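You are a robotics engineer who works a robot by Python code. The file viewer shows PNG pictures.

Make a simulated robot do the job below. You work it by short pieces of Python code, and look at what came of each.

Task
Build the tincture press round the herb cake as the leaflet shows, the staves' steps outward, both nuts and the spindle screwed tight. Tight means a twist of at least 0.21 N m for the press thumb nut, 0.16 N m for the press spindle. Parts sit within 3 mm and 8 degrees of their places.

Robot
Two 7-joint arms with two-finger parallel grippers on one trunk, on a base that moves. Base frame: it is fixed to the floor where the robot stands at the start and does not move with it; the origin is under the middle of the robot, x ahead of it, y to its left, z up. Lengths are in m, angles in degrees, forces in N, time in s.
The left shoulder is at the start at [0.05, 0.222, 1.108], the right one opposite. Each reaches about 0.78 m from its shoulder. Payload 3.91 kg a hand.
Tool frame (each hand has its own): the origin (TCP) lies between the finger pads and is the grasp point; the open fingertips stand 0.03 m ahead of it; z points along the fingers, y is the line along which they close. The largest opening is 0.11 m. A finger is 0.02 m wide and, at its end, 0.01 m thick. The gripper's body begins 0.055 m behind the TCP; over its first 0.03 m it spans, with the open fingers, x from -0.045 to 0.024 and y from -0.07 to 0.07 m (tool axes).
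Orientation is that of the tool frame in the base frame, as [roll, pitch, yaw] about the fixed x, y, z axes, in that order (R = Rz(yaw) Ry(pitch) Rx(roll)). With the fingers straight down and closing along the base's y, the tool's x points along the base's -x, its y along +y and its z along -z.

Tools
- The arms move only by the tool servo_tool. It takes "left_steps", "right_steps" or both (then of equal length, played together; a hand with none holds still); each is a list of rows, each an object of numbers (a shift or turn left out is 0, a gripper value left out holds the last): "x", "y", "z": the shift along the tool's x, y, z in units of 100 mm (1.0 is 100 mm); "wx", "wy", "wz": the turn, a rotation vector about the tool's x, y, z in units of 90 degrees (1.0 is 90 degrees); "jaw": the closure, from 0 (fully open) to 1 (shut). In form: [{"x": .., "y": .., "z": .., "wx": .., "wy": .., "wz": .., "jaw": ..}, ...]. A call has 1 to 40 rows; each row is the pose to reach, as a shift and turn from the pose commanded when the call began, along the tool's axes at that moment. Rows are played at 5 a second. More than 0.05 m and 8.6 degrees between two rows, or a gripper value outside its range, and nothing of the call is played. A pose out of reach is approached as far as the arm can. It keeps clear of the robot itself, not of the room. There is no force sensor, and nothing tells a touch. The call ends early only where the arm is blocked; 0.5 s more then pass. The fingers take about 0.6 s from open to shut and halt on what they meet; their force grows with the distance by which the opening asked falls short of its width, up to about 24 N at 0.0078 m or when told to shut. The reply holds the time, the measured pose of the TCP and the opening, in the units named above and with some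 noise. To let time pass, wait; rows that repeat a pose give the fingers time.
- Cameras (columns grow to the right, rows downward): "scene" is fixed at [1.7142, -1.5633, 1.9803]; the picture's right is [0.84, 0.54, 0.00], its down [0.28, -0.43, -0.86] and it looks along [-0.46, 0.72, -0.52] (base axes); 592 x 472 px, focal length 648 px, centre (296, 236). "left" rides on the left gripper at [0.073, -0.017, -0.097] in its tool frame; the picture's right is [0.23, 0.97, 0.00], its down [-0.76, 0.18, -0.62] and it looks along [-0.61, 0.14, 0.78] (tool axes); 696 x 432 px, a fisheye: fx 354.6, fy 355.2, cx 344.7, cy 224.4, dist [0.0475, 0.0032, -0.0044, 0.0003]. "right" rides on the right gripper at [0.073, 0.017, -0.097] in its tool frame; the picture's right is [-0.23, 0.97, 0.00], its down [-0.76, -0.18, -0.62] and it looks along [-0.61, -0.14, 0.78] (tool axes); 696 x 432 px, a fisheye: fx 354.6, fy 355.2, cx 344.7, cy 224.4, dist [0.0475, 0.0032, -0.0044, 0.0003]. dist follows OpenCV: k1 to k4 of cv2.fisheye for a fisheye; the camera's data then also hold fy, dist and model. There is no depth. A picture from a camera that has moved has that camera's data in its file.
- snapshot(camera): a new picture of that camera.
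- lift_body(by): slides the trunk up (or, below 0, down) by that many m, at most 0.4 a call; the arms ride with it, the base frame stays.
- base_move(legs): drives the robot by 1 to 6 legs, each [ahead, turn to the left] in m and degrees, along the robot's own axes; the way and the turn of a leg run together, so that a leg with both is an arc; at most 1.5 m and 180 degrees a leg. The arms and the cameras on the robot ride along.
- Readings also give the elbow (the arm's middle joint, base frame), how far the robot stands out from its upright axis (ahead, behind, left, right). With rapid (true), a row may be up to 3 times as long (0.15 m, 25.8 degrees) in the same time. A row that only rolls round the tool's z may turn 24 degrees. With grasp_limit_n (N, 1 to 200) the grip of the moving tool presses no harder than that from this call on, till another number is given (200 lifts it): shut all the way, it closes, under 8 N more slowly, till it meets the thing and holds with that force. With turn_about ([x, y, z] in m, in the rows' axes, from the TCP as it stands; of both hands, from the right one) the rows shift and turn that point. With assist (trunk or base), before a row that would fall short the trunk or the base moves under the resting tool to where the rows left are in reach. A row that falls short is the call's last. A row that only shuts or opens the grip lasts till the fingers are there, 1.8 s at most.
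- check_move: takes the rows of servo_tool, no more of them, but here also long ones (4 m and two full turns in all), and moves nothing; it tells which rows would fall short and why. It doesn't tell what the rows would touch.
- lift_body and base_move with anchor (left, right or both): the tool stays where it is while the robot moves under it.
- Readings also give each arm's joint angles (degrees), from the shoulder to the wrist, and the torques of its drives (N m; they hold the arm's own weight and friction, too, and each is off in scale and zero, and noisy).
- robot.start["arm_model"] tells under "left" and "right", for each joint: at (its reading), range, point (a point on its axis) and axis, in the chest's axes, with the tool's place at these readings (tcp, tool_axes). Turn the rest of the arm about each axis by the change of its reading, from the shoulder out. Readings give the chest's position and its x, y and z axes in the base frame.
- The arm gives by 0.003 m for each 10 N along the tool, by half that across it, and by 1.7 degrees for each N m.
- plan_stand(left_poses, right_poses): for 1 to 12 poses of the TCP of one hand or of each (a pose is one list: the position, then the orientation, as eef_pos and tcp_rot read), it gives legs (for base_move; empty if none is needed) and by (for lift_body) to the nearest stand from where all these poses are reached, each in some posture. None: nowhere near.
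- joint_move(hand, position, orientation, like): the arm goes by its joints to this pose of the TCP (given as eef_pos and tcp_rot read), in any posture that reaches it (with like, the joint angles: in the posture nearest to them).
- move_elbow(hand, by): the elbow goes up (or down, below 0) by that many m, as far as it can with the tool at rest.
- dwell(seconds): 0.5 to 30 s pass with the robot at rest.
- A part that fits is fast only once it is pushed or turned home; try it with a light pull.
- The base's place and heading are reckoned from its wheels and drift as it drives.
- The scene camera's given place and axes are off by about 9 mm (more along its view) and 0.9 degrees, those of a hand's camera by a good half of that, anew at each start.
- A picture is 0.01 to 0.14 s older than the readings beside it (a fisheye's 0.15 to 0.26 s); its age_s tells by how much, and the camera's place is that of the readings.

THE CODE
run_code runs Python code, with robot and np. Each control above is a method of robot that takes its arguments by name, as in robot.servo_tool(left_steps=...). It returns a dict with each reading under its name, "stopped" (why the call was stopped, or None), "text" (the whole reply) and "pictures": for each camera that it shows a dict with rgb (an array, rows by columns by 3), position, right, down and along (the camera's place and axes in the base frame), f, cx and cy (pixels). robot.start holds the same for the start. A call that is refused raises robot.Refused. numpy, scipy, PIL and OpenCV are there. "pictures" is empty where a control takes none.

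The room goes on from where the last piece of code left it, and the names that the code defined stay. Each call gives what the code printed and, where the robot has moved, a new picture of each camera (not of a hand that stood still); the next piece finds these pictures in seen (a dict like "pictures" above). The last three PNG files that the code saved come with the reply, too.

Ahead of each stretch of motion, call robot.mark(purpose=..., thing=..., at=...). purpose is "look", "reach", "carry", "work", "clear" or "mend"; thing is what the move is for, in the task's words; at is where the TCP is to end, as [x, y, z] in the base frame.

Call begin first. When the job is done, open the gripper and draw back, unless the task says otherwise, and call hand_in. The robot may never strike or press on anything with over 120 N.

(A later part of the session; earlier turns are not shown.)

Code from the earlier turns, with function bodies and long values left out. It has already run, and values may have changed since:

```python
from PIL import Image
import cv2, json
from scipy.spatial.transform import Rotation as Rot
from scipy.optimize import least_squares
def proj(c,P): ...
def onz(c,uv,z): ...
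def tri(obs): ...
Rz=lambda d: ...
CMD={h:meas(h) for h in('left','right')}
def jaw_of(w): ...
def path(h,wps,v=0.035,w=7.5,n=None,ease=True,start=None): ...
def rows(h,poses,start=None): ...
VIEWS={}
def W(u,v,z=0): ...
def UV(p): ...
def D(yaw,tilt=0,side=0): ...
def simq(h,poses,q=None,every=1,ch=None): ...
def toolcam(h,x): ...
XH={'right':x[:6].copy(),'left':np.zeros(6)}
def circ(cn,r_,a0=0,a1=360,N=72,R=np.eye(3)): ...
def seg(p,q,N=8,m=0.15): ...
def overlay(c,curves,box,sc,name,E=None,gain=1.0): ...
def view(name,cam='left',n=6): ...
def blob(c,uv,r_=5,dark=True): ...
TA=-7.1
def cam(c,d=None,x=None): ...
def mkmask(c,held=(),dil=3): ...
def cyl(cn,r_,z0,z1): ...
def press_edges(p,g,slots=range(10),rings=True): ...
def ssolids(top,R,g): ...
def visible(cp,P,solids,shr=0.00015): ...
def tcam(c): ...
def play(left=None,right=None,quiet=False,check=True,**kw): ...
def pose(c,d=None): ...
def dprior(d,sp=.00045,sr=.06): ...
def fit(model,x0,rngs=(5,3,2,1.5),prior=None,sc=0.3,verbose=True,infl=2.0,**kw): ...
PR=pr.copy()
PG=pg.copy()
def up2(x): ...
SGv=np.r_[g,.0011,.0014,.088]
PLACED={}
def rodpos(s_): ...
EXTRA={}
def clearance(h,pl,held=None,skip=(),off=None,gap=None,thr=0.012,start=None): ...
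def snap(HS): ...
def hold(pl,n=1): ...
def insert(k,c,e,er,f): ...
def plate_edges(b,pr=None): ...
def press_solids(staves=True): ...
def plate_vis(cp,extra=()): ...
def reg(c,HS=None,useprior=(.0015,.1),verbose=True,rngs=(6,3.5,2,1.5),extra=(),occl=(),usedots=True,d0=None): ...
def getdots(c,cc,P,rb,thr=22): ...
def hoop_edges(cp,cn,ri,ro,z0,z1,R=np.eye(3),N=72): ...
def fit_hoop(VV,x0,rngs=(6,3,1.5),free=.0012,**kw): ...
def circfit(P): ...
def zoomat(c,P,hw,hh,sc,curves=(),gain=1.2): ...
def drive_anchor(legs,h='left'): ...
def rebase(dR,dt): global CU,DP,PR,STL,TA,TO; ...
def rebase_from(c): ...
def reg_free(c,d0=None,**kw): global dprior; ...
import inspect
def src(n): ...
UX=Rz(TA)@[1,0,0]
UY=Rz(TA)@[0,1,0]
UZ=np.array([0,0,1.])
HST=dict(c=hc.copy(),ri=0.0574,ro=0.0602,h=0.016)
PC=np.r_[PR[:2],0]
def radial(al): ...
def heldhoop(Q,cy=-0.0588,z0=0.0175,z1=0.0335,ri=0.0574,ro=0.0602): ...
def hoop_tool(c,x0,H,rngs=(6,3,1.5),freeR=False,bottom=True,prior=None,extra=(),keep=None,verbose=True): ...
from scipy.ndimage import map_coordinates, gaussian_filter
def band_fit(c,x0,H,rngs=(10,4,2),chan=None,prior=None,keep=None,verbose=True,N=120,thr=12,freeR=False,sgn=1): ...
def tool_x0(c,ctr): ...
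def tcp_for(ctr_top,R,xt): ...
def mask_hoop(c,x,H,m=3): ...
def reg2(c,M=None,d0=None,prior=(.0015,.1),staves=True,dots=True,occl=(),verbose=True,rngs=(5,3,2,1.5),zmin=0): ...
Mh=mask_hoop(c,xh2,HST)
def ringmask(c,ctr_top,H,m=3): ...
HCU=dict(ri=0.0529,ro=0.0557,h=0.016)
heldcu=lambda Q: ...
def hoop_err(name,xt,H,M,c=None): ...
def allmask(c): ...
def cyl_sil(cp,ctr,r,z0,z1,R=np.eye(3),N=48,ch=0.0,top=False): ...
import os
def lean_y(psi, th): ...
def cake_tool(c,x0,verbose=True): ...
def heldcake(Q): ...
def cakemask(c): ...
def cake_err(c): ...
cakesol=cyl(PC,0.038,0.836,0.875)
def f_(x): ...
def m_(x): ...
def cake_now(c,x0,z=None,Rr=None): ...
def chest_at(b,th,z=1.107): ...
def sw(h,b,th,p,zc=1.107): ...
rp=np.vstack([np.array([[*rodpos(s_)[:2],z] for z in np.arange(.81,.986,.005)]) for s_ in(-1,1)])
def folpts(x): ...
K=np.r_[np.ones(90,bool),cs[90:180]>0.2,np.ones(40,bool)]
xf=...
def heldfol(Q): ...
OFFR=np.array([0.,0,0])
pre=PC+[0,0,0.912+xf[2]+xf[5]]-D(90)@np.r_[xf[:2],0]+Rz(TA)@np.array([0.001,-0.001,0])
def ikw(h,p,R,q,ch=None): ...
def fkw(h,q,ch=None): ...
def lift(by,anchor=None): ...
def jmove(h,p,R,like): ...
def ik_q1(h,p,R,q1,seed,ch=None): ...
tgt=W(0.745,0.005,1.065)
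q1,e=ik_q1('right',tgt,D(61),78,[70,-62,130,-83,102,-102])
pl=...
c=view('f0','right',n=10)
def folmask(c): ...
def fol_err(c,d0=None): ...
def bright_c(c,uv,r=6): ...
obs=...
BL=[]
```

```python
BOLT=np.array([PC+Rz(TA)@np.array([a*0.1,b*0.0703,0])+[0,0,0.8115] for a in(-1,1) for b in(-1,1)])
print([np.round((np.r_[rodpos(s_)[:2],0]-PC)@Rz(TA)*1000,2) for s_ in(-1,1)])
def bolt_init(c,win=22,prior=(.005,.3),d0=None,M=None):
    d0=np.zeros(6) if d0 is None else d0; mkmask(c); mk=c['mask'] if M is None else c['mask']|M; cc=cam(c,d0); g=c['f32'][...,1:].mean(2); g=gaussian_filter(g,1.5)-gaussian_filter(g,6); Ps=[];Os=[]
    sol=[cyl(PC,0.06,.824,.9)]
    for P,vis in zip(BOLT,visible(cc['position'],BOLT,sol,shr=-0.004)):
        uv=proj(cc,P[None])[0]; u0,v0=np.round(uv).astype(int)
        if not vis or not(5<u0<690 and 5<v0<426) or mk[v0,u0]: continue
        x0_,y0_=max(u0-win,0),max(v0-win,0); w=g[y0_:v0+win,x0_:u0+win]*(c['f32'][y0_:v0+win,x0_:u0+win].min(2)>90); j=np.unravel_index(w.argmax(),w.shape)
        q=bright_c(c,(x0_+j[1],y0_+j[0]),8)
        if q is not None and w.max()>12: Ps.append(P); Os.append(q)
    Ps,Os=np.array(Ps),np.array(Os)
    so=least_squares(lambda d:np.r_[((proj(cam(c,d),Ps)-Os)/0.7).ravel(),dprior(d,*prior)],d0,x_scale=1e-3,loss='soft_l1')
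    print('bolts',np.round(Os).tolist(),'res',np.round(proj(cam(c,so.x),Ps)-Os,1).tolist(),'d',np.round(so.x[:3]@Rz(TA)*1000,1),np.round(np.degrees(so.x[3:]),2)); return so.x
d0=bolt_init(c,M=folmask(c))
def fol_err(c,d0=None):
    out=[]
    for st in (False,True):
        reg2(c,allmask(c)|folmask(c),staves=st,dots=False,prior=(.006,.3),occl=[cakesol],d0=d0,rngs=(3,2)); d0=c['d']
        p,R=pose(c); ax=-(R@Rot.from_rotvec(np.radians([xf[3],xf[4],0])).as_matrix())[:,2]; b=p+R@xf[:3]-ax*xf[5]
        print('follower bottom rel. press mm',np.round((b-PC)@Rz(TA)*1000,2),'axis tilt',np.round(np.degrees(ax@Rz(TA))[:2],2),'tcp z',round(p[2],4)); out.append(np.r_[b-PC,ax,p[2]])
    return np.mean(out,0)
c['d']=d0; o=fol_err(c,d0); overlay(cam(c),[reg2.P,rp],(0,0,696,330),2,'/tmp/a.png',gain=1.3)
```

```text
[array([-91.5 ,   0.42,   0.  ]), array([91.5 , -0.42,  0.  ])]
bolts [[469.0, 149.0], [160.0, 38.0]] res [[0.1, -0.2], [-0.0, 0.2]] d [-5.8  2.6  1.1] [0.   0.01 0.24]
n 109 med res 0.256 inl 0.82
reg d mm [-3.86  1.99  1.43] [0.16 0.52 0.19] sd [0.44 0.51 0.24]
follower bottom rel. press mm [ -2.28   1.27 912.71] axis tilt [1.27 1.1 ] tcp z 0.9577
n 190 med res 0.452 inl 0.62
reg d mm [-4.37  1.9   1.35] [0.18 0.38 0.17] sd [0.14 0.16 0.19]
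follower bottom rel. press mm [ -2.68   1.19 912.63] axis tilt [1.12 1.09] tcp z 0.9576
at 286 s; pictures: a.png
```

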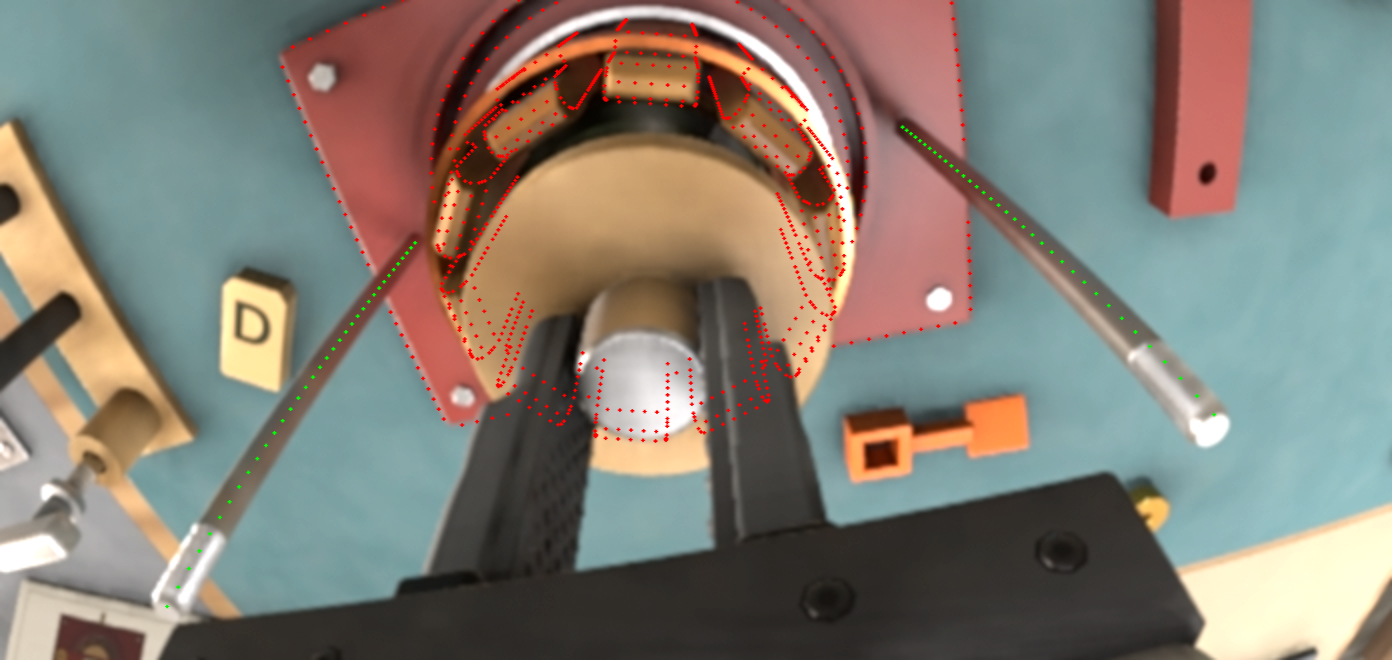

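```python
def rod_edges(cp,xy,g,zlo=0.815,N=14):
    """g: r_shaft, z_thread, r_thread, z_cone, r_top, z_top"""
    o=np.r_[xy[:2],0]; hd=(cp-o)*[1,1,0]; dd=np.linalg.norm(hd); a0=np.arctan2(hd[1],hd[0]); Ps=[];Ts=[]
    for r_,z0,z1,n in((g[0],zlo,g[1]-.002,N),(g[2],g[1]+.001,g[3],8)):
        da=np.arccos(min(r_/dd,1))
        for s_ in(-1,1):
            q=o+np.array([np.cos(a0+s_*da),np.sin(a0+s_*da),0])*r_; p,t=seg(q+[0,0,z0],q+[0,0,z1],n,0.05); Ps.append(p);Ts.append(t)
    p,t=circ(o+[0,0,g[5]],g[4],N=16); Ps.append(p);Ts.append(t)
    return np.vstack(Ps),np.vstack(Ts)
ims=[]
for nm in ('h2','h5','c4'):
    v=VIEWS[nm]; reg2(v,allmask(v)|(Mh if nm=='h2' else 0),staves=False,prior=(.002,.2),verbose=False); mkmask(v)
    cv=cam(v); uv=proj(cv,np.r_[rodpos(1)[:2],0.975][None])[0]
    overlay(cv,[rod_edges(cv['position'],rodpos(1),[.004,.962,.004,.982,.003,.985])[0]],(int(uv[0]-55),int(uv[1]-55),int(uv[0]+55),int(uv[1]+55)),5,'/tmp/t_.png',gain=1.1); ims.append(np.array(Image.open('/tmp/t_.png')))
os.remove('/tmp/t_.png'); Image.fromarray(np.hstack(ims)).save('/tmp/a.png')
```

```text
at 286 s; pictures: a.png
```

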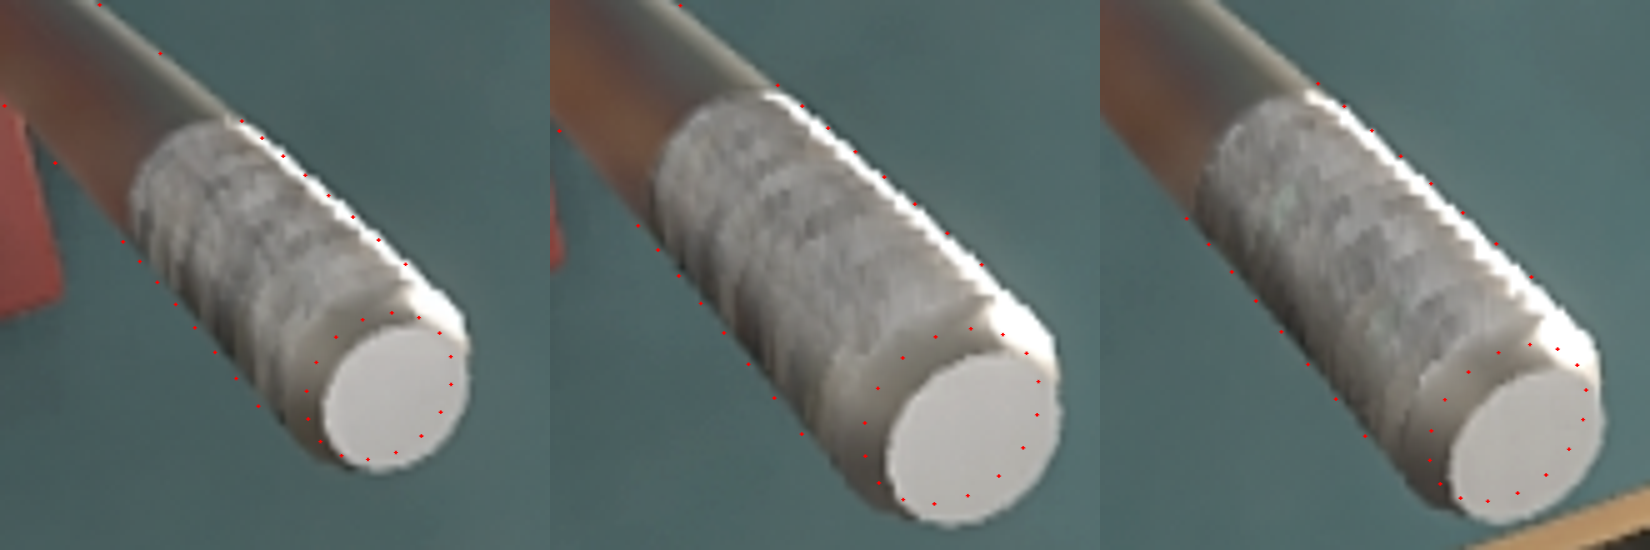

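```python
RODS={s_:np.array(rodpos(s_)[:2],float) for s_ in(-1,1)}; RG=np.array([.004,.962,.004,.983,.003,.9865])
stsol=sum([ssolids(*v,SGv) for v in PLACED.values()],[])
def base_feats(cp,occl=()):
    sol_=[cyl(PC,0.0565,.824,.872),cyl(PC,0.052,.872,.9)]+[cyl(np.r_[RODS[s_],0],.0045,.81,.985) for s_ in(-1,1)]+list(occl)
    P,T=press_edges(PR,PG,slots=[]); vis=visible(cp,P,sol_,shr=-0.0015); P,T=P[vis],T[vis]
    P2,T2=plate_vis(cp,list(occl)); v2=visible(cp,P2,sol_,shr=-0.0015); return np.vstack([P,P2[v2]]),np.vstack([T,T2[v2]])
def rod_vis(cp,s_,occl=()):
    P,T=rod_edges(cp,RODS[s_],RG); return visible(cp,P,[cyl(PC,0.061,.824,.9),cyl(np.r_[RODS[-s_],0],.0045,.81,.985)]+list(occl),shr=-0.002)
names=['h2','h5','c4','k4','k5','k7','t2','t1','ring']; VV=[VIEWS[n] for n in names]
for n,v in zip(names,VV):
    mkmask(v)
    if n not in('t1','t2','ring'): v['mask']=v['mask']|(ringmask(v,PC+[0,0,.840],HST,2) if n!='h2' else Mh)
    if n in('c4','k4','k5','k7'): v['mask']=v['mask']|ringmask(v,PC+[0,0,.888],HCU,2)
    if 'd' not in v: v['d']=np.zeros(6)
FE=[(base_feats(cam(v)['position']),{s_:rod_vis(cam(v)['position'],s_) for s_ in(-1,1)}) for v in VV]
def m_(x):
    g=RG.copy(); g[0],g[2],g[4],g[5]=x[4:8]; g[3]=g[5]-.0035; out=[]
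    for i,(v,((P,T),K)) in enumerate(zip(VV,FE)):
        cv=cam(v,x[8+6*i:14+6*i]); Ps=[P];Ts=[T]
        for j,s_ in enumerate((-1,1)):
            p,t=rod_edges(cv['position'],x[2*j:2*j+2],g); Ps.append(p[K[s_]]);Ts.append(t[K[s_]])
        out.append((cv,np.vstack(Ps),np.vstack(Ts)))
    return out
x0=np.r_[RODS[-1],RODS[1],.004,.004,.003,.9865,np.concatenate([v['d'] for v in VV])]
x=fit(m_,x0,rngs=(3,1.5),prior=lambda x:np.concatenate([dprior(x[8+6*i:14+6*i],.002,.2) for i in range(len(VV))]))
print([np.round((np.r_[x[2*j:2*j+2],0]-PC)@Rz(TA)*1000,2) for j in(0,1)],x[4:8]*1000,np.round(fit.sd[:8]*1000,2))
for i,n in enumerate(names): print(n,np.round(x[8+6*i:11+6*i]@Rz(TA)*1000,2),np.round(np.degrees(x[11+6*i:14+6*i]),2))
xr=x.copy()
```

```text
n 1155 med res 0.128 inl 0.92
[array([-91.68,   0.29,   0.  ]), array([91.77, -0.59,  0.  ])] [  3.9535   3.9551   2.9618 985.836 ] [0.26 0.14 0.1  0.23 0.03 0.02 0.02 0.19]
h2 [-1.05  1.7  -0.92] [ 0.05  0.04 -0.12]
h5 [-1.26  1.51 -0.03] [ 0.09  0.04 -0.04]
c4 [-1.31  2.09  0.  ] [ 0.09 -0.01 -0.07]
k4 [-1.2   1.71  0.07] [0.08 0.03 0.04]
k5 [-1.09  1.06 -0.21] [-0.04 -0.02  0.01]
k7 [ 0.55  0.22 -2.73] [-0.02 -0.1  -0.24]
t2 [-0.3  -0.08 -0.23] [0.11 0.03 0.  ]
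t1 [ 0.16 -0.07  0.18] [ 0.06  0.03 -0.  ]
ring [ 0.2   0.19 -0.09] [ 0.06  0.03 -0.09]
at 286 s; pictures: none, as the robot has not moved
```

```python
RODS={-1:xr[0:2].copy(),1:xr[2:4].copy()}; RG=np.array([.00395,.962,.00395,.9823,.00296,.9858])
for i,v in enumerate(VV): v['d']=xr[8+6*i:14+6*i].copy()
def reg3(c,M=None,d0=None,prior=(.004,.4),rods=(-1,1),occl=(),rngs=(3,2,1.5),more=None,verbose=True,zlo=None,hoops=True):
    mkmask(c); d0=c.get('d',np.zeros(6)) if d0 is None else d0; c['d']=d0
    if hoops: c['mask']=c['mask']|allmask(c)
    if M is not None: c['mask']=c['mask']|M
    cp=cam(c,d0)['position']; P,T=base_feats(cp,occl); Ps=[P];Ts=[T]
    for s_ in rods:
        p,t=rod_edges(cp,RODS[s_],RG); k=rod_vis(cp,s_,occl)
        if zlo and s_ in zlo: k&=p[:,2]>zlo[s_]
        Ps.append(p[k]);Ts.append(t[k])
    if more is not None: Ps.append(more[0]);Ts.append(more[1])
    P,T=np.vstack(Ps),np.vstack(Ts)
    d=fit(lambda d:[(cam(c,d),P,T)],d0,rngs=rngs,prior=lambda d:dprior(d,*prior),verbose=verbose); c['d']=d; reg3.P=P
    if verbose: print('reg d mm',np.round(d[:3]@Rz(TA)*1000,2),np.round(np.degrees(d[3:])@Rz(TA),2),'sd',np.round(fit.sd[:3]*1000,2),np.round(np.degrees(fit.sd[3:]),2))
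    return d
for n in ('d1r','d2r','d3r'):
    v=VIEWS[n]; v['d']=np.r_[Rz(TA)@[-0.004,0.002,0.001],0,0,0]; d0=bolt_init(v,M=folmask(v),d0=v['d'],win=10); reg3(v,folmask(v),d0=d0)
c=VIEWS['f0']; reg3(c,folmask(c),prior=(.006,.6))
overlay(cam(c),[reg3.P,BOLT],(40,0,660,330),2.5,'/tmp/a.png',gain=1.3)
p,R=pose(c); ax=-(R@Rot.from_rotvec(np.radians([xf[3],xf[4],0])).as_matrix())[:,2]; b=p+R@xf[:3]-ax*xf[5]
print('follower bottom rel. press mm',np.round((b-PC)@Rz(TA)*1000,2),'axis tilt',np.round(np.degrees(ax@Rz(TA))[:2],2),'tcp z',round(p[2],4))
```

```text
bolts [[543.0, 58.0], [604.0, 136.0]] res [[0.4, 0.6], [-0.3, -1.2]] d [-4.4 11.8 -9.6] [-0.14  0.03  0.07]
n 118 med res 0.189 inl 0.89
reg d mm [-5.47  1.38  1.35] [ 0.54 -0.46 -0.06] sd [1.12 1.92 0.77] [0.14 0.1  0.28]
bolts [[507.0, 41.0], [563.0, 104.0]] res [[-0.2, 0.3], [0.4, -0.2]] d [-1.1  4.1  2.6] [0.15 0.03 0.1 ]
n 111 med res 0.17 inl 0.97
reg d mm [-5.75  2.53  0.06] [ 0.44 -0.47  0.01] sd [1.12 1.83 1.29] [0.12 0.08 0.27]
bolts [[473.0, 90.0], [528.0, 179.0]] res [[-0.1, 0.4], [0.2, -0.4]] d [-3.6  5.6 -0.7] [0.02 0.04 0.16]
n 180 med res 0.212 inl 0.96
reg d mm [-5.36  3.22 -0.4 ] [ 0.55 -0.41  0.34] sd [0.65 0.85 0.52] [0.11 0.06 0.17]
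n 168 med res 0.275 inl 0.85
reg d mm [-3.56  1.6   1.14] [0.26 0.6  0.4 ] sd [0.15 0.09 0.11] [0.04 0.06 0.07]
follower bottom rel. press mm [ -2.05   0.96 912.42] axis tilt [1.35 1.  ] tcp z 0.9574
at 286 s; pictures: a.png
```

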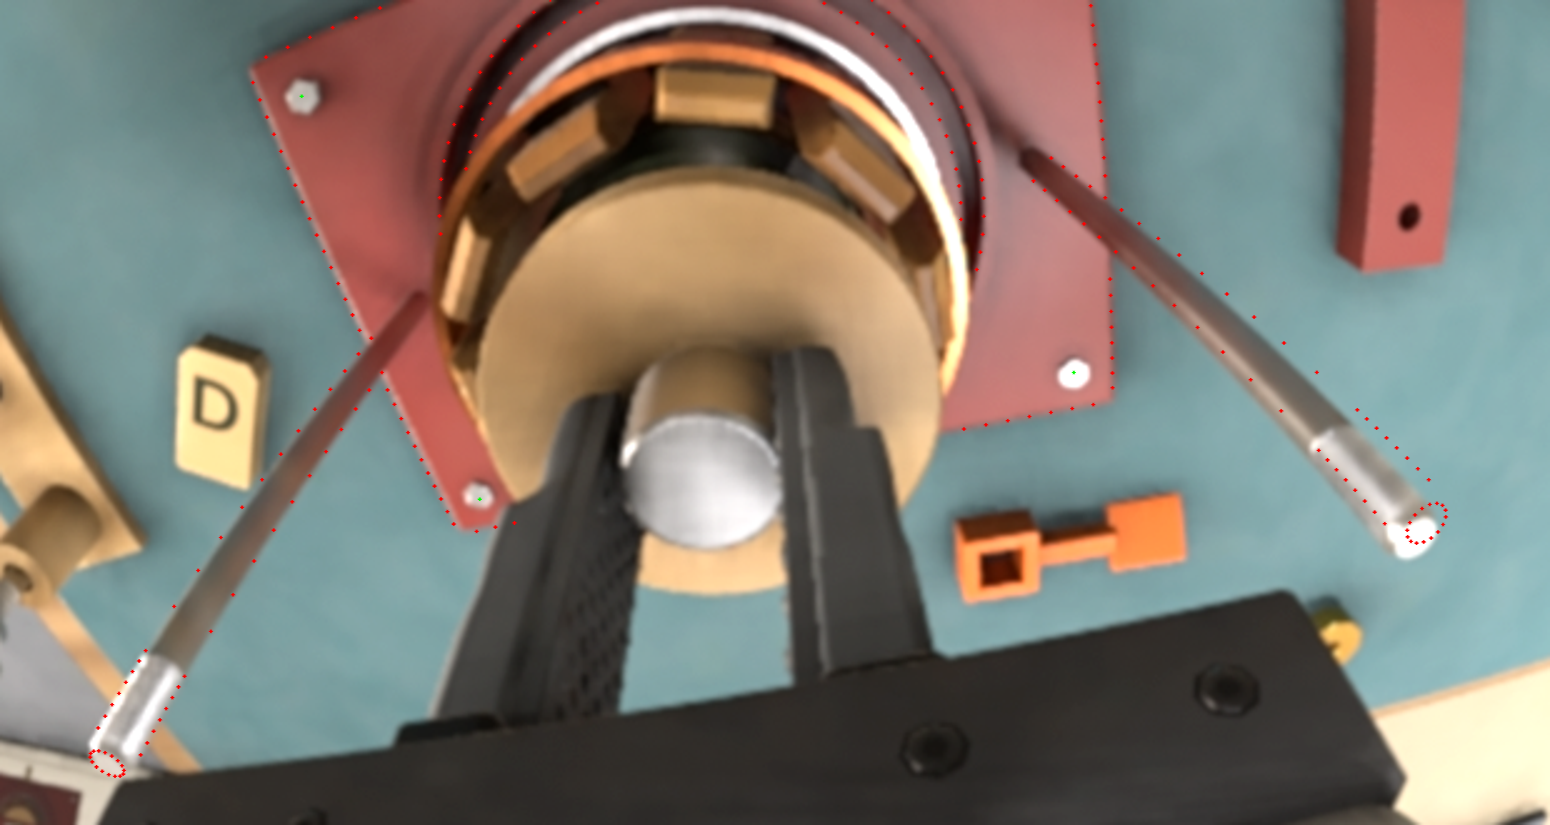

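```python
Ps=np.vstack([BOLT[[1,2,3]],np.r_[RODS[-1],RG[5]]]); Os=np.array([bright_c(c,q,8) for q in((469,149),(160,38),(231,198))]+[(604.6,214.3)])
so=least_squares(lambda d:np.r_[((proj(cam(c,d),Ps)-Os)/0.4).ravel(),dprior(d,.006,1.0)],c['d'],x_scale=1e-3); d=so.x
print(np.round(proj(cam(c,d),Ps)-Os,2),np.round(d[:3]@Rz(TA)*1000,2),np.round(np.degrees(d[3:])@Rz(TA),2))
reg3(c,folmask(c),d0=d,prior=(.006,1.0),rngs=(2,1.5))
overlay(cam(c),[reg3.P,BOLT],(40,0,660,330),2.5,'/tmp/a.png',gain=1.3)
p,R=pose(c); ax=-(R@Rot.from_rotvec(np.radians([xf[3],xf[4],0])).as_matrix())[:,2]; b=p+R@xf[:3]-ax*xf[5]
print('follower bottom rel. press mm',np.round((b-PC)@Rz(TA)*1000,2),'axis tilt',np.round(np.degrees(ax@Rz(TA))[:2],2),'tcp z',round(p[2],4)); print(XH)
```

```text
[[-0.16  0.05]
 [-0.18 -0.36]
 [ 0.43  0.34]
 [-0.04 -0.01]] [-6.51  1.69  0.96] [ 0.41 -0.24  0.39]
n 197 med res 0.223 inl 0.75
reg d mm [-5.33  0.67  1.01] [0.67 0.02 0.36] sd [0.14 0.08 0.11] [0.04 0.05 0.07]
follower bottom rel. press mm [ -3.36   0.35 912.3 ] axis tilt [0.76 0.6 ] tcp z 0.9572
{'right': array([0.0068, 0.0045, 0.0005, 0.0126, 0.0068, 0.0101]), 'left': array([-0.0044,  0.0021,  0.0023,  0.0077,  0.0038, -0.0096])}
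at 286 s; pictures: a.png
```

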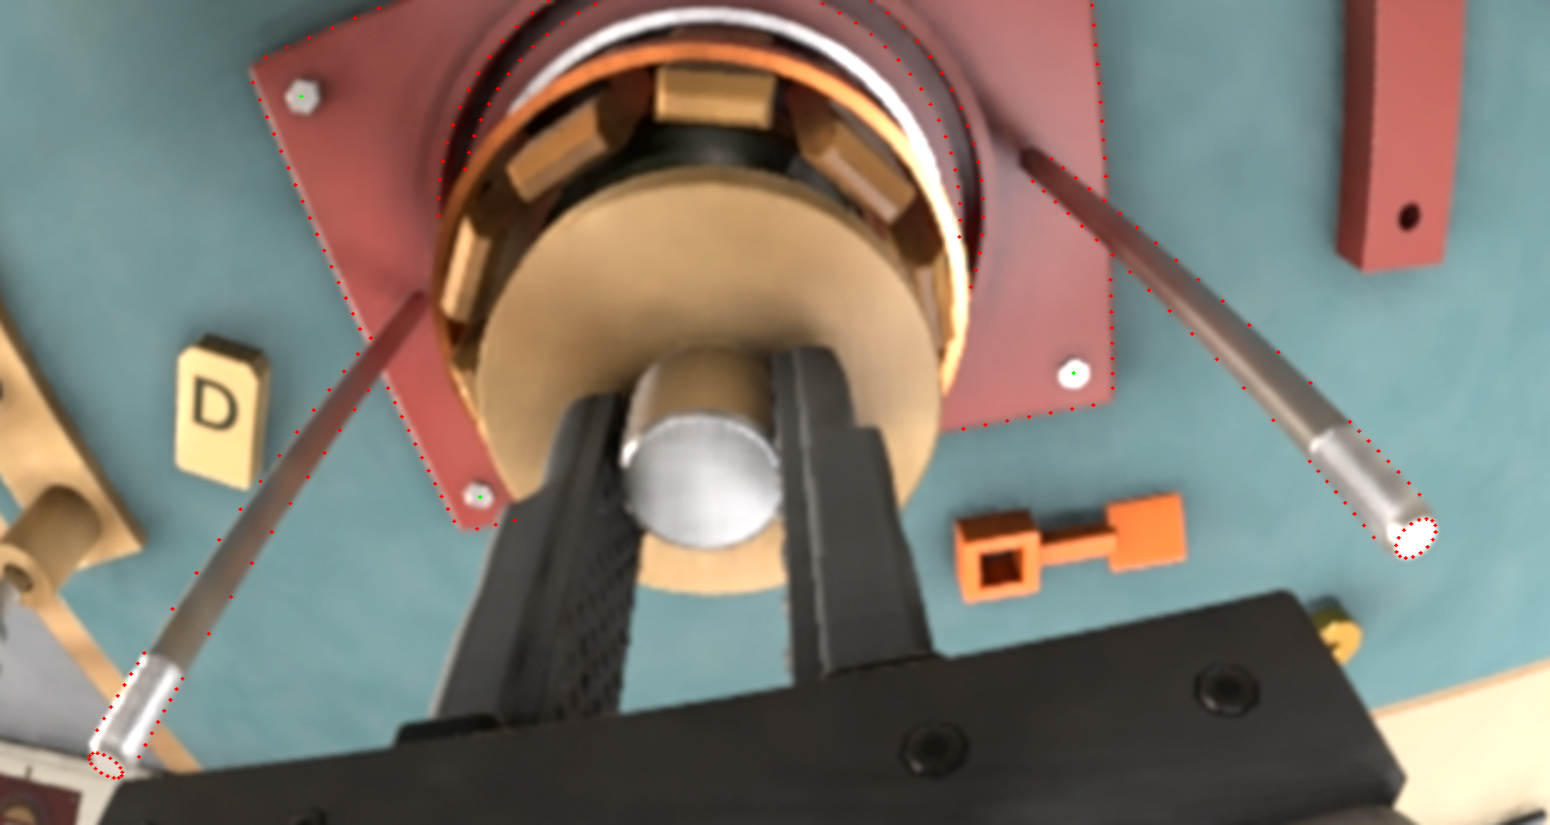

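```python
t0=toolcam('right',XH['right']); piv=np.array([0,0,0.02]); dR=Rot.from_rotvec(np.radians([0,-0.66,0])).as_matrix()
want=np.r_[piv+dR@(t0['position']-piv),dR@t0['right'],dR@t0['down'],dR@t0['along']]
def f_(x): t=toolcam('right',x); return np.r_[t['position'],t['right'],t['down'],t['along']]-want
XH_old=XH['right'].copy(); XH['right']=least_squares(f_,XH['right'],x_scale=1e-3).x; print(XH['right'])
for n in ('d1r','d2r','d3r','f0'):
    v=VIEWS[n]; d=v['d'].copy(); Rt=pose(v)[1]; d[3:]-=Rt@np.radians([0,-0.66,0]); reg3(v,folmask(v),d0=d,prior=(.006,.3),rngs=(2,1.5))
c=VIEWS['f0']; mkmask(c); ct=tcam(c); ct['mask']=c['mask']
cs_=[tcam(VIEWS[n]) for n in('d1r','d2r','d3r')]
for a in cs_: a['mask']=c['mask']
xf=fit(lambda x:[(a,folpts(x)[0][K],folpts(x)[1][K]) for a in cs_],xf,rngs=(2.5,2),prior=lambda x:[x[3]/.5,x[4]/.5,(x[7]-.0128)/.0005,(x[5]-.009)/.003]); print(np.round(xf*[1e3,1e3,1e3,1,1,1e3,1e3,1e3],2))
def fol_now(c):
    p,R=pose(c); ax=-(R@Rot.from_rotvec(np.radians([xf[3],xf[4],0])).as_matrix())[:,2]; b=p+R@xf[:3]-ax*xf[5]
    print('follower bottom rel. press mm',np.round((b-PC)@Rz(TA)*1000,2),'axis tilt',np.round(np.degrees(ax@Rz(TA))[:2],2),'tcp z',round(p[2],4)); return b-PC,ax
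e,ax=fol_now(c)
```

```text
[0.0065 0.0029 0.0003 0.0014 0.0089 0.0116]
n 117 med res 0.172 inl 0.91
reg d mm [-5.66  1.96  1.2 ] [ 0.04 -0.09 -0.06] sd [1.   1.62 0.76] [0.12 0.08 0.24]
n 111 med res 0.168 inl 0.98
reg d mm [-5.77  2.42  0.12] [-0.01 -0.07  0.  ] sd [1.03 1.77 1.29] [0.11 0.08 0.24]
n 213 med res 0.238 inl 0.88
reg d mm [-5.14  4.23 -0.98] [-0.05 -0.05  0.41] sd [0.53 0.74 0.5 ] [0.11 0.06 0.13]
n 201 med res 0.21 inl 0.75
reg d mm [-5.4   0.92  0.96] [ 0.   -0.    0.32] sd [0.13 0.08 0.11] [0.04 0.05 0.07]
n 278 med res 0.253 inl 0.81
[-1.18 -1.27 33.77 -0.12  0.39 12.2  19.71 12.97]
follower bottom rel. press mm [ -3.08   0.64 911.2 ] axis tilt [0.41 0.33] tcp z 0.9572
at 286 s; pictures: none, as the robot has not moved
```

```python
OFFR=pose(c)[0]-CMD['right'][0]; print(OFFR@Rz(TA)*1000)
p,R=CMD['right']; pxy=p-e*[1,1,0]; dz=e[2]-0.8772
pl=path('right',[(pxy-[0,0,0.006],R,1,0.2),(pxy-[0,0,0.018],R,1,0.2),(pxy-[0,0,dz-0.0005],R,1,0.25)]); print(len(pl))
r=play(right=hold(pl,2)); c=view('f1','right',n=10)
reg3(c,folmask(c),d0=VIEWS['f0']['d'],prior=(.006,.3)); e,ax=fol_now(c)
overlay(cam(c),[reg3.P,BOLT],(40,0,660,330),2.5,'/tmp/a.png',gain=1.3)
```

```text
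[-4.0877  1.2907  0.2409]
7
t 287.7 stopped None base [0.8504, -0.7018, 71.8] chest [0.8506, -0.7019, 1.2064]
  right [1.0356, -0.2698, 0.9238] [179.7, -0.1, -96.8] gap 0.025 q [71.6, 17.8, -81.7, 83.2, -107.5, 90.1, -127.4] tau [13.33, -0.28, 5.9, 1.95, 0.03, 0.05, 0.02] elb [1.2288, -0.4839, 1.117]
  err mm (table axes) right [-0.9  1.2  0.4] deg [-0.1   0.3  -0.18]
n 189 med res 0.225 inl 0.79
reg d mm [-4.49  1.17 -0.13] [0.12 0.02 0.28] sd [0.12 0.06 0.06] [0.04 0.05 0.07]
follower bottom rel. press mm [ -0.14   0.94 878.27] axis tilt [0.42 0.29] tcp z 0.9243
at 288 s; pictures: scene, right, a.png
```

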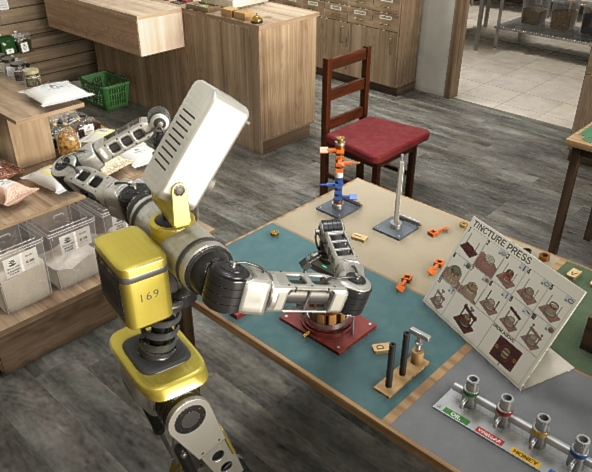

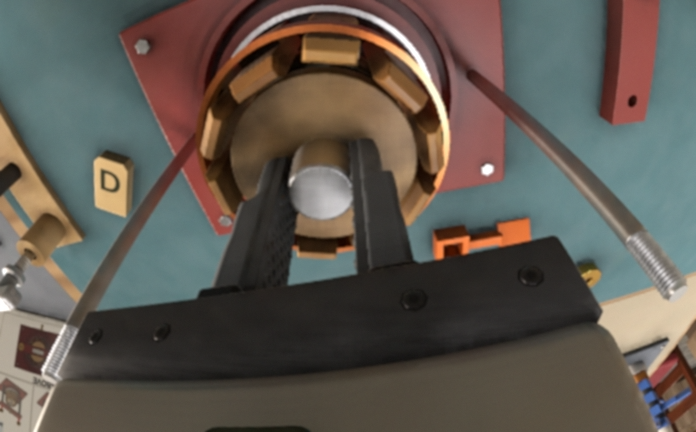

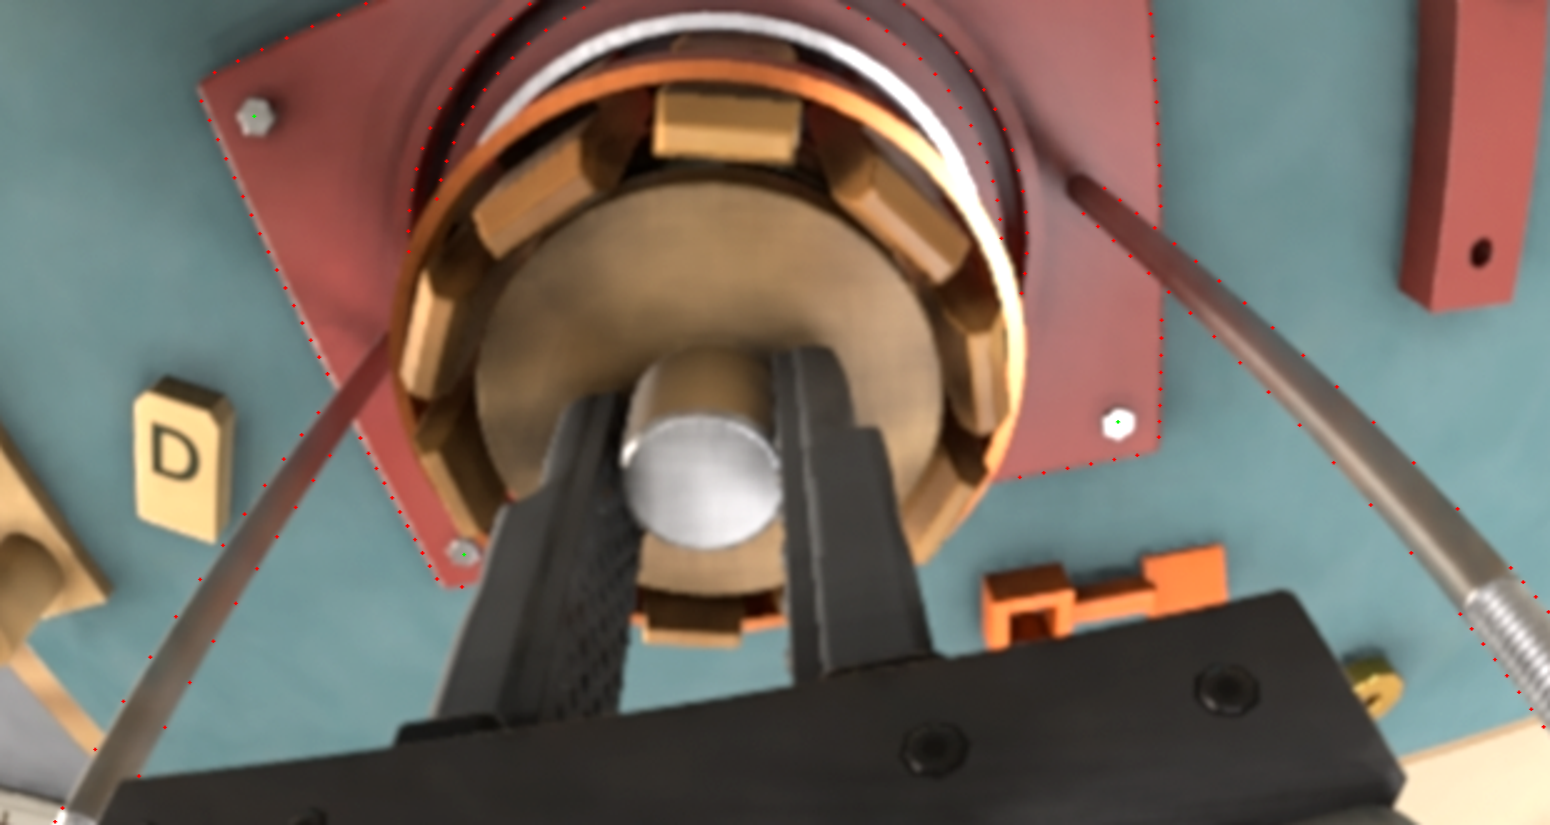

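```python
p,R=CMD['right']; pn=p-UY*0.0006-[0,0,0.0028]
robot.mark(purpose='work',thing='follower',at=[float(v) for v in pn])
play(right=[(p-UY*0.0006-[0,0,.0014],R,1),(pn,R,1),(pn,R,1)]); c=view('f2','right',n=10)
reg3(c,folmask(c),d0=VIEWS['f1']['d'],prior=(.006,.3)); e,ax=fol_now(c)
ims=[]
sl1=W(0.835,0.10,0.95); 
for nm in ('d1r','d2r','d3r'):
    v=VIEWS[nm]; cv=cam(v); uv=proj(cv,W(.835,.17,.87)[None])[0]
    overlay(cv,[],(int(uv[0]-75),int(uv[1]-75),int(uv[0]+75),int(uv[1]+75)),3.6,'/tmp/t_.png',gain=1.4); ims.append(np.array(Image.open('/tmp/t_.png'))); print(nm,int(uv[0]-75),int(uv[1]-75))
os.remove('/tmp/t_.png'); Image.fromarray(np.hstack(ims)).save('/tmp/a.png')
for nm,v in VIEWS.items():
    if v['cam']=='scene': continue
    cv=cam(v); dvec=W(.835,.17,.9)-cv['position']
    if dvec@cv['along']<0: continue
    uv=proj(cv,W(.835,.17,.9)[None])[0]
    if 10<uv[0]<686 and 10<uv[1]<270: print(nm,v['cam'],np.round(uv),round(np.linalg.norm(dvec),3),'elev',round(np.degrees(np.arcsin(-dvec[2]/np.linalg.norm(dvec)))))
```

```text
t 288.4 stopped None base [0.8504, -0.7017, 71.8] chest [0.8506, -0.7019, 1.2064]
  right [1.0372, -0.2713, 0.9202] [179.7, 0.0, -96.8] gap 0.025 q [71.3, 18.0, -81.9, 83.6, -107.7, 89.8, -127.2] tau [13.03, -0.09, 5.87, 1.72, 0.08, 0.05, -0.01] elb [1.2296, -0.4846, 1.1188]
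  err mm (table axes) right [ 0.9  0.5 -0.4] deg [ 0.    0.3  -0.18]
n 180 med res 0.181 inl 0.81
reg d mm [-5.25  0.99  1.38] [0.14 0.06 0.32] sd [0.11 0.06 0.06] [0.04 0.04 0.06]
follower bottom rel. press mm [ -0.01  -0.69 875.79] axis tilt [0.46 0.24] tcp z 0.9218
d1r 399 141
d2r 377 97
d3r 295 165
L1 left [178. 177.] 1.157 elev 19
L8 left [565. 186.] 0.597 elev 38
R7 right [512. 203.] 0.381 elev 47
R8 right [512. 203.] 0.381 elev 47
d1r right [483. 233.] 0.395 elev 45
d2r right [459. 184.] 0.469 elev 53
d3r right [372. 259.] 0.367 elev 46
at 288 s; pictures: scene, a.png
```

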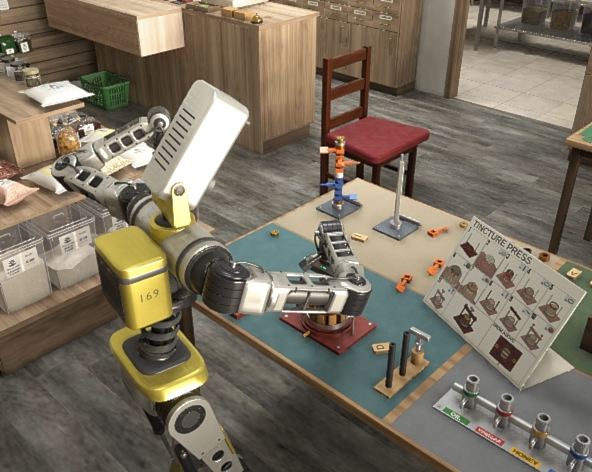

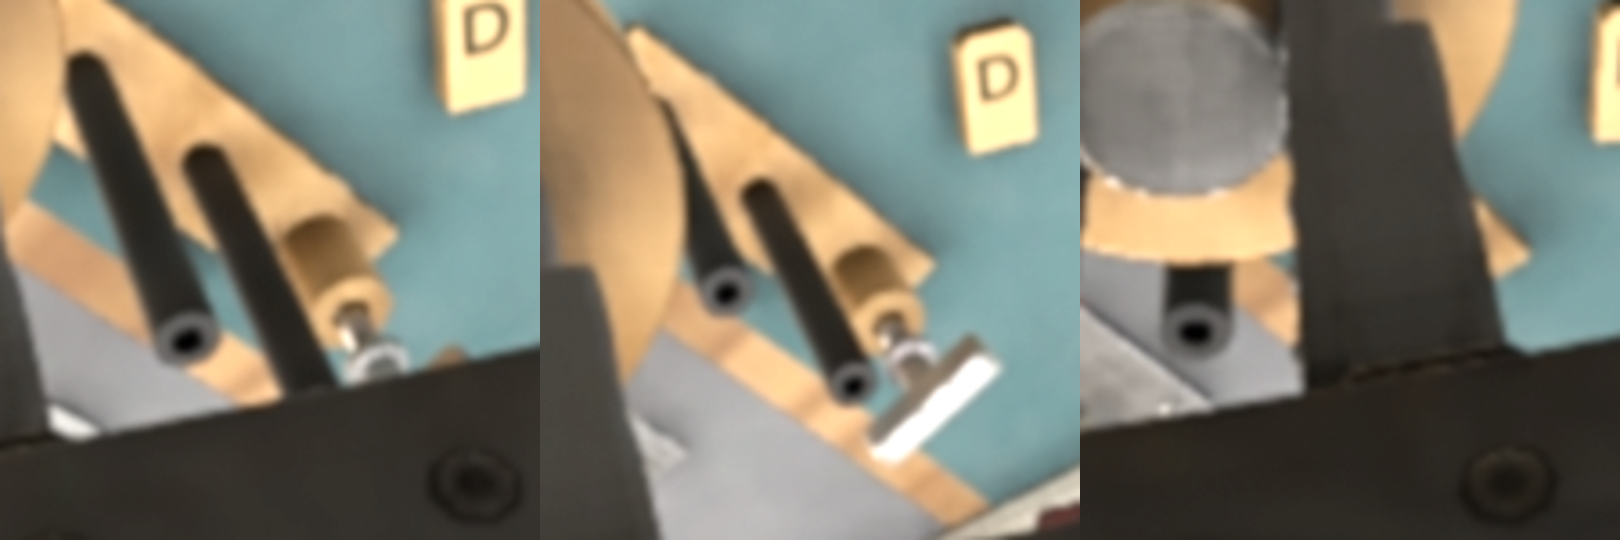

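```python
p,R=CMD['right']; pn=p-[0,0,0.0012]
play(right=[(pn,R,1),(pn,R,1)]); 
robot.mark(purpose='clear',thing='follower',at=[float(v) for v in pn])
play(right=[(pn,R,jaw_of(0.038))]*2); c=view('f3','right',n=10)
reg3(c,folmask(c),d0=VIEWS['f2']['d'],prior=(.006,.3))
s1=tri([(cam(VIEWS[n]),np.array(q)-0.36) for n,q in (('d1r',(450.9,235.4)),('d2r',(428.9,177.8)),('d3r',(327.2,256.9)))]); print(s1)
s1=np.ravel(s1[0] if isinstance(s1,tuple) else s1); print(UV(s1))
s2=np.ravel(onz(cam(VIEWS['d2r']),np.array([463.9,203.9])-0.36,s1[2])); print(UV(s2))
VS=[VIEWS[n] for n in('d1r','d2r','d3r','f0','f1')]
for v in VS: mkmask(v); v['mask']=v['mask']|folmask(v)
def slv_edges(cp,top,ro,ri,L,ax=UZ,N=16):
    Rr=Rot.from_rotvec(np.cross(UZ,ax)).as_matrix(); c_=(cp-top)@Rr; hd=c_*[1,1,0]; dd=np.linalg.norm(hd); a0=np.arctan2(hd[1],hd[0]); da=np.arccos(min(ro/dd,1)); Ps=[];Ts=[]
    for s_ in(-1,1):
        q=np.array([np.cos(a0+s_*da),np.sin(a0+s_*da),0])*ro; p,t=seg(q+[0,0,-L],q,N,0.03); Ps.append(p);Ts.append(t)
    for r_,z,an in((ro,0,a0+np.pi+np.linspace(-1.2,1.2,7)),(ro,-L,a0+np.linspace(-1.0,1.0,7)),(ri,0,a0+np.arange(8)*np.pi/4)):
        Ps.append(np.c_[r_*np.cos(an),r_*np.sin(an),np.full(len(an),z)]); Ts.append(np.c_[-np.sin(an),np.cos(an),0*an])
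    return np.vstack(Ps)@Rr.T+top,np.vstack(Ts)@Rr.T
def m_(x):
    out=[]
    for v in VS:
        cv=cam(v); o=[slv_edges(cv['position'],np.r_[x[2*j:2*j+2],x[4]],x[5],x[6],x[7]) for j in(0,1)]; out.append((cv,np.vstack([a for a,b in o]),np.vstack([b for a,b in o])))
    return out
x=fit(m_,np.r_[s1[:2],s2[:2],s1[2],.008,.0045,s1[2]-.806],rngs=(3,2,1.5)); print(UV(np.r_[x[:2],x[4]]),UV(np.r_[x[2:4],x[4]]),x[5:],fit.sd*1000); SLV=x.copy()
ims=[]
for (cv,P,T),b in zip([m_(x)[i] for i in(0,1,3)],((399,141),(377,97),(0,70))):
    overlay(cv,[P],(b[0],b[1],b[0]+150,b[1]+150),3.6,'/tmp/t_.png',gain=1.4); ims.append(np.array(Image.open('/tmp/t_.png')))
os.remove('/tmp/t_.png'); Image.fromarray(np.hstack(ims)).save('/tmp/a.png')
```

```text
t 288.9 stopped None base [0.8504, -0.7018, 71.8] chest [0.8505, -0.7021, 1.2065]
  right [1.0373, -0.2713, 0.9197] [179.8, 0.0, -96.8] gap 0.025 q [71.3, 18.0, -82.0, 83.4, -107.8, 89.8, -127.2] tau [12.68, -0.88, 4.98, 1.46, -0.01, 0.07, 0.03] elb [1.2308, -0.4867, 1.1141]
  err mm (table axes) right [1.  0.5 0.3] deg [ 0.    0.2  -0.18]
t 289.7 stopped None base [0.8504, -0.7018, 71.8] chest [0.8506, -0.7021, 1.2064]
  right [1.037, -0.2722, 0.9187] [180.0, 0.1, -96.8] gap 0.038 q [71.4, 17.9, -82.1, 83.4, -107.8, 89.8, -127.2] tau [11.89, -0.39, 5.12, 1.73, 0.18, -0.15, 0.02] elb [1.2308, -0.4867, 1.1141]
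  err mm (table axes) right [ 0.8 -0.4 -0.7] deg [ 0.1  -0.   -0.18]
n 178 med res 0.191 inl 0.79
reg d mm [-4.85  0.93  1.39] [0.05 0.06 0.3 ] sd [0.11 0.06 0.06] [0.04 0.04 0.06]
(array([ 1.3056, -0.3918,  0.9406]), [array([ 0.7, -0.2]), array([0.3, 0.7]), array([-0.9, -0.9])])
[[0.8389 0.1073 0.9406]]
[[0.8396 0.1669 0.9406]]
n 208 med res 0.153 inl 0.88
[[0.8392 0.108  0.9412]] [[0.8396 0.1681 0.9412]] [0.0082 0.0035 0.1373] [0.201  0.2585 0.1513 0.1454 0.3487 0.0787 0.1878 0.3739]
at 290 s; pictures: scene, right, a.png
```

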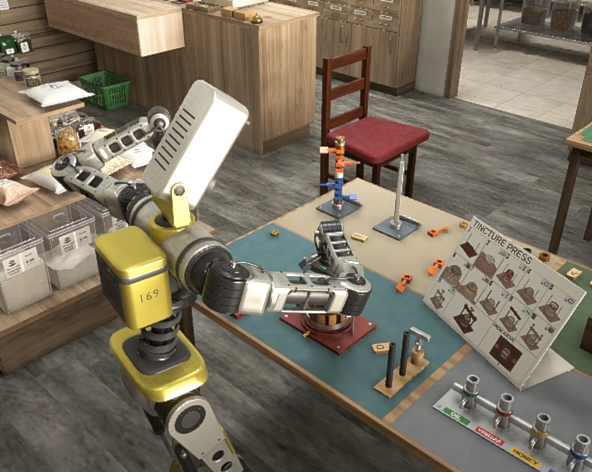

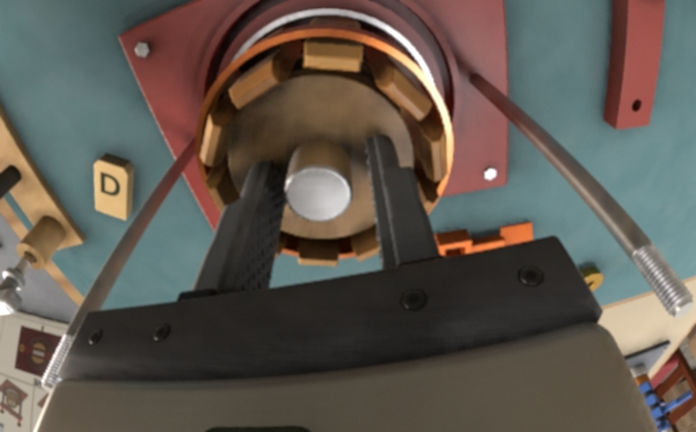

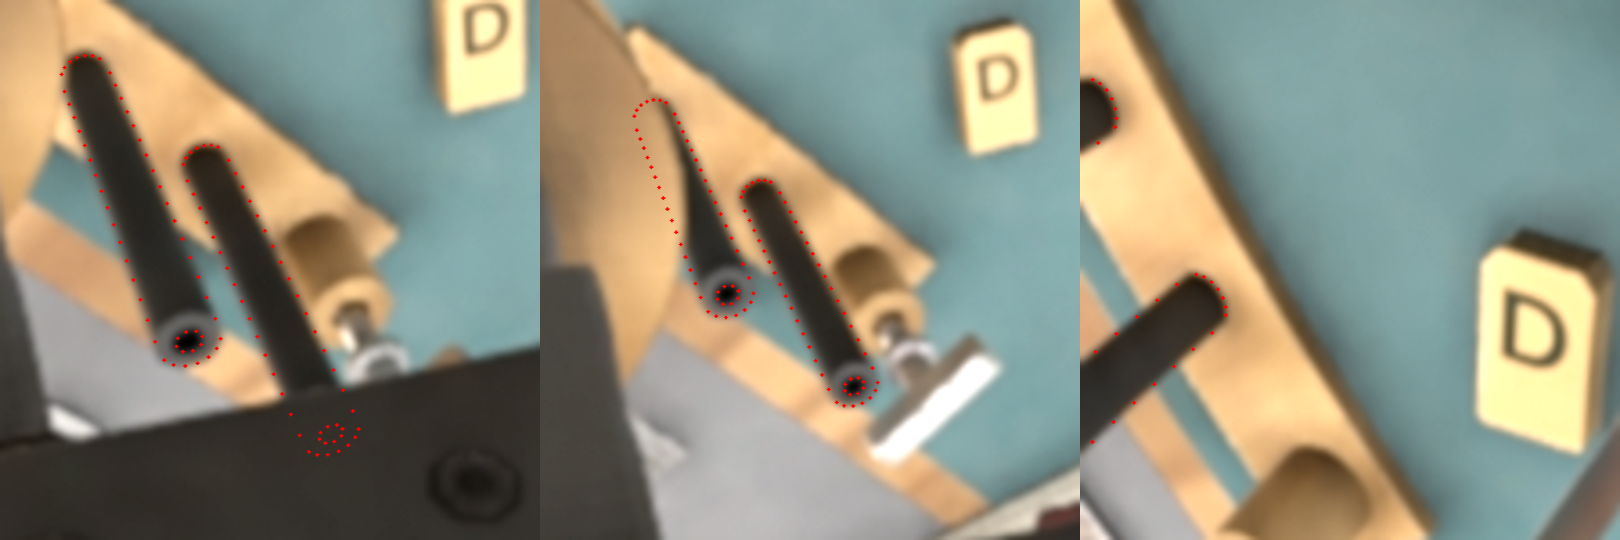

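```python
OFFR=Rz(TA)@np.array([-0.0047,0.0015,0.0005]); D0R=np.r_[Rz(TA)@np.array([-0.005,0.0015,0.0005]),0,0,np.radians(0.3)]
S1=np.r_[SLV[0:2],SLV[4]]; S2=np.r_[SLV[2:4],SLV[4]]
def line(P0,z0,z1): return np.array([[P0[0],P0[1],z] for z in np.arange(z0,z1+1e-9,0.004)])
EXTRA['s1']=(line(S1,.805,.941),.008); EXTRA['s2']=(line(S2,.805,.941),.008); EXTRA['boss']=(line(PC,.89,.896),.013)
SPc=W(0.84,0.24,0); EXTRA['spin']=(line(SPc,.805,.91),.035)
p,R=CMD['right']; pg=S1-[0,0,0.003]-OFFR; Rg=D(89.7)
pl=path('right',[(p+[0,0,0.035],R,None,0.7),(W(0.60,0.135,1.0),Rg,None),(W(0.74,0.105,1.015),Rg,None),(pg+[0,0,0.05]-UX*0.004,Rg,None),(pg,Rg,None,0.5)])
simq('right',pl,every=3); assert clearance('right',pl,thr=0.03,off=OFFR)>0.003
robot.mark(purpose='reach',thing='sleeve',at=[float(v) for v in pg])
play(right=hold(pl,1)); c=view('s1a','right',n=10); c['d']=D0R.copy()
cc=cam(c); overlay(cc,[slv_edges(cc['position'],S1,.008,.0045,.137)[0],slv_edges(cc['position'],S2,.008,.0045,.137)[0]],(200,20,460,300),4,'/tmp/a.png',gain=1.5)
```

```text
0 [  73.   18.  -81.   84. -107.   91. -127.] err 0.0 0.0 elbow uv [0.78 0.01 1.12]
3 [  76.   28.  -77.  101. -101.   98. -120.] err 0.0 0.0 elbow uv [ 0.82 -0.01  1.15]
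6 [  76.   45.  -74.  112.  -97.   99. -127.] err 0.0 0.0 elbow uv [ 0.89 -0.08  1.16]
9 [  75.   60.  -72.  108.  -96.   97. -146.] err 0.0 0.0 elbow uv [ 0.93 -0.14  1.17]
12 [  71.   65.  -73.  100.  -98.   91. -157.] err 0.0 0.0 elbow uv [ 0.93 -0.17  1.16]
15 [  67.   64.  -75.   99. -101.   85. -158.] err 0.0 0.0 elbow uv [ 0.93 -0.17  1.15]
rows 16 clearance: {'rod-1': (15.7, 'body', 0), 'rod1': (18.9, 'body', 0), 'st5': (11.3, 'f+', 0), 'st0': (14.5, 'f-', 0), 'st4': (12.7, 'f+', 0), 'st3': (29.0, 'f+', 0), 'st2': (28.8, 'f-', 0), 'st1': (15.1, 'f-', 0), 'st9': (13.3, 'f-', 0), 'st8': (25.9, 'f-', 0), 'st6': (10.7, 'f+', 0), 'st7': (25.7, 'f+', 0), 'copper': (21.0, 'f+', 0), 's1': (9.5, 'f-', 13), 'boss': (4.4, 'f-', 0)}
t 293.4 stopped None base [0.8504, -0.7018, 71.8] chest [0.8505, -0.702, 1.2064]
  right [1.3105, -0.3936, 0.9377] [179.9, 0.0, -96.9] gap 0.0379 q [66.1, 64.3, -74.0, 98.3, -100.7, 85.7, -158.5] tau [8.86, 3.74, 5.64, 1.05, -0.06, -0.05, 0.02] elb [1.3661, -0.6725, 1.1507]
  err mm (table axes) right [ 0.  -0.4 -0. ] deg [0.   0.1  0.02]
at 293 s; pictures: scene, right, a.png
```

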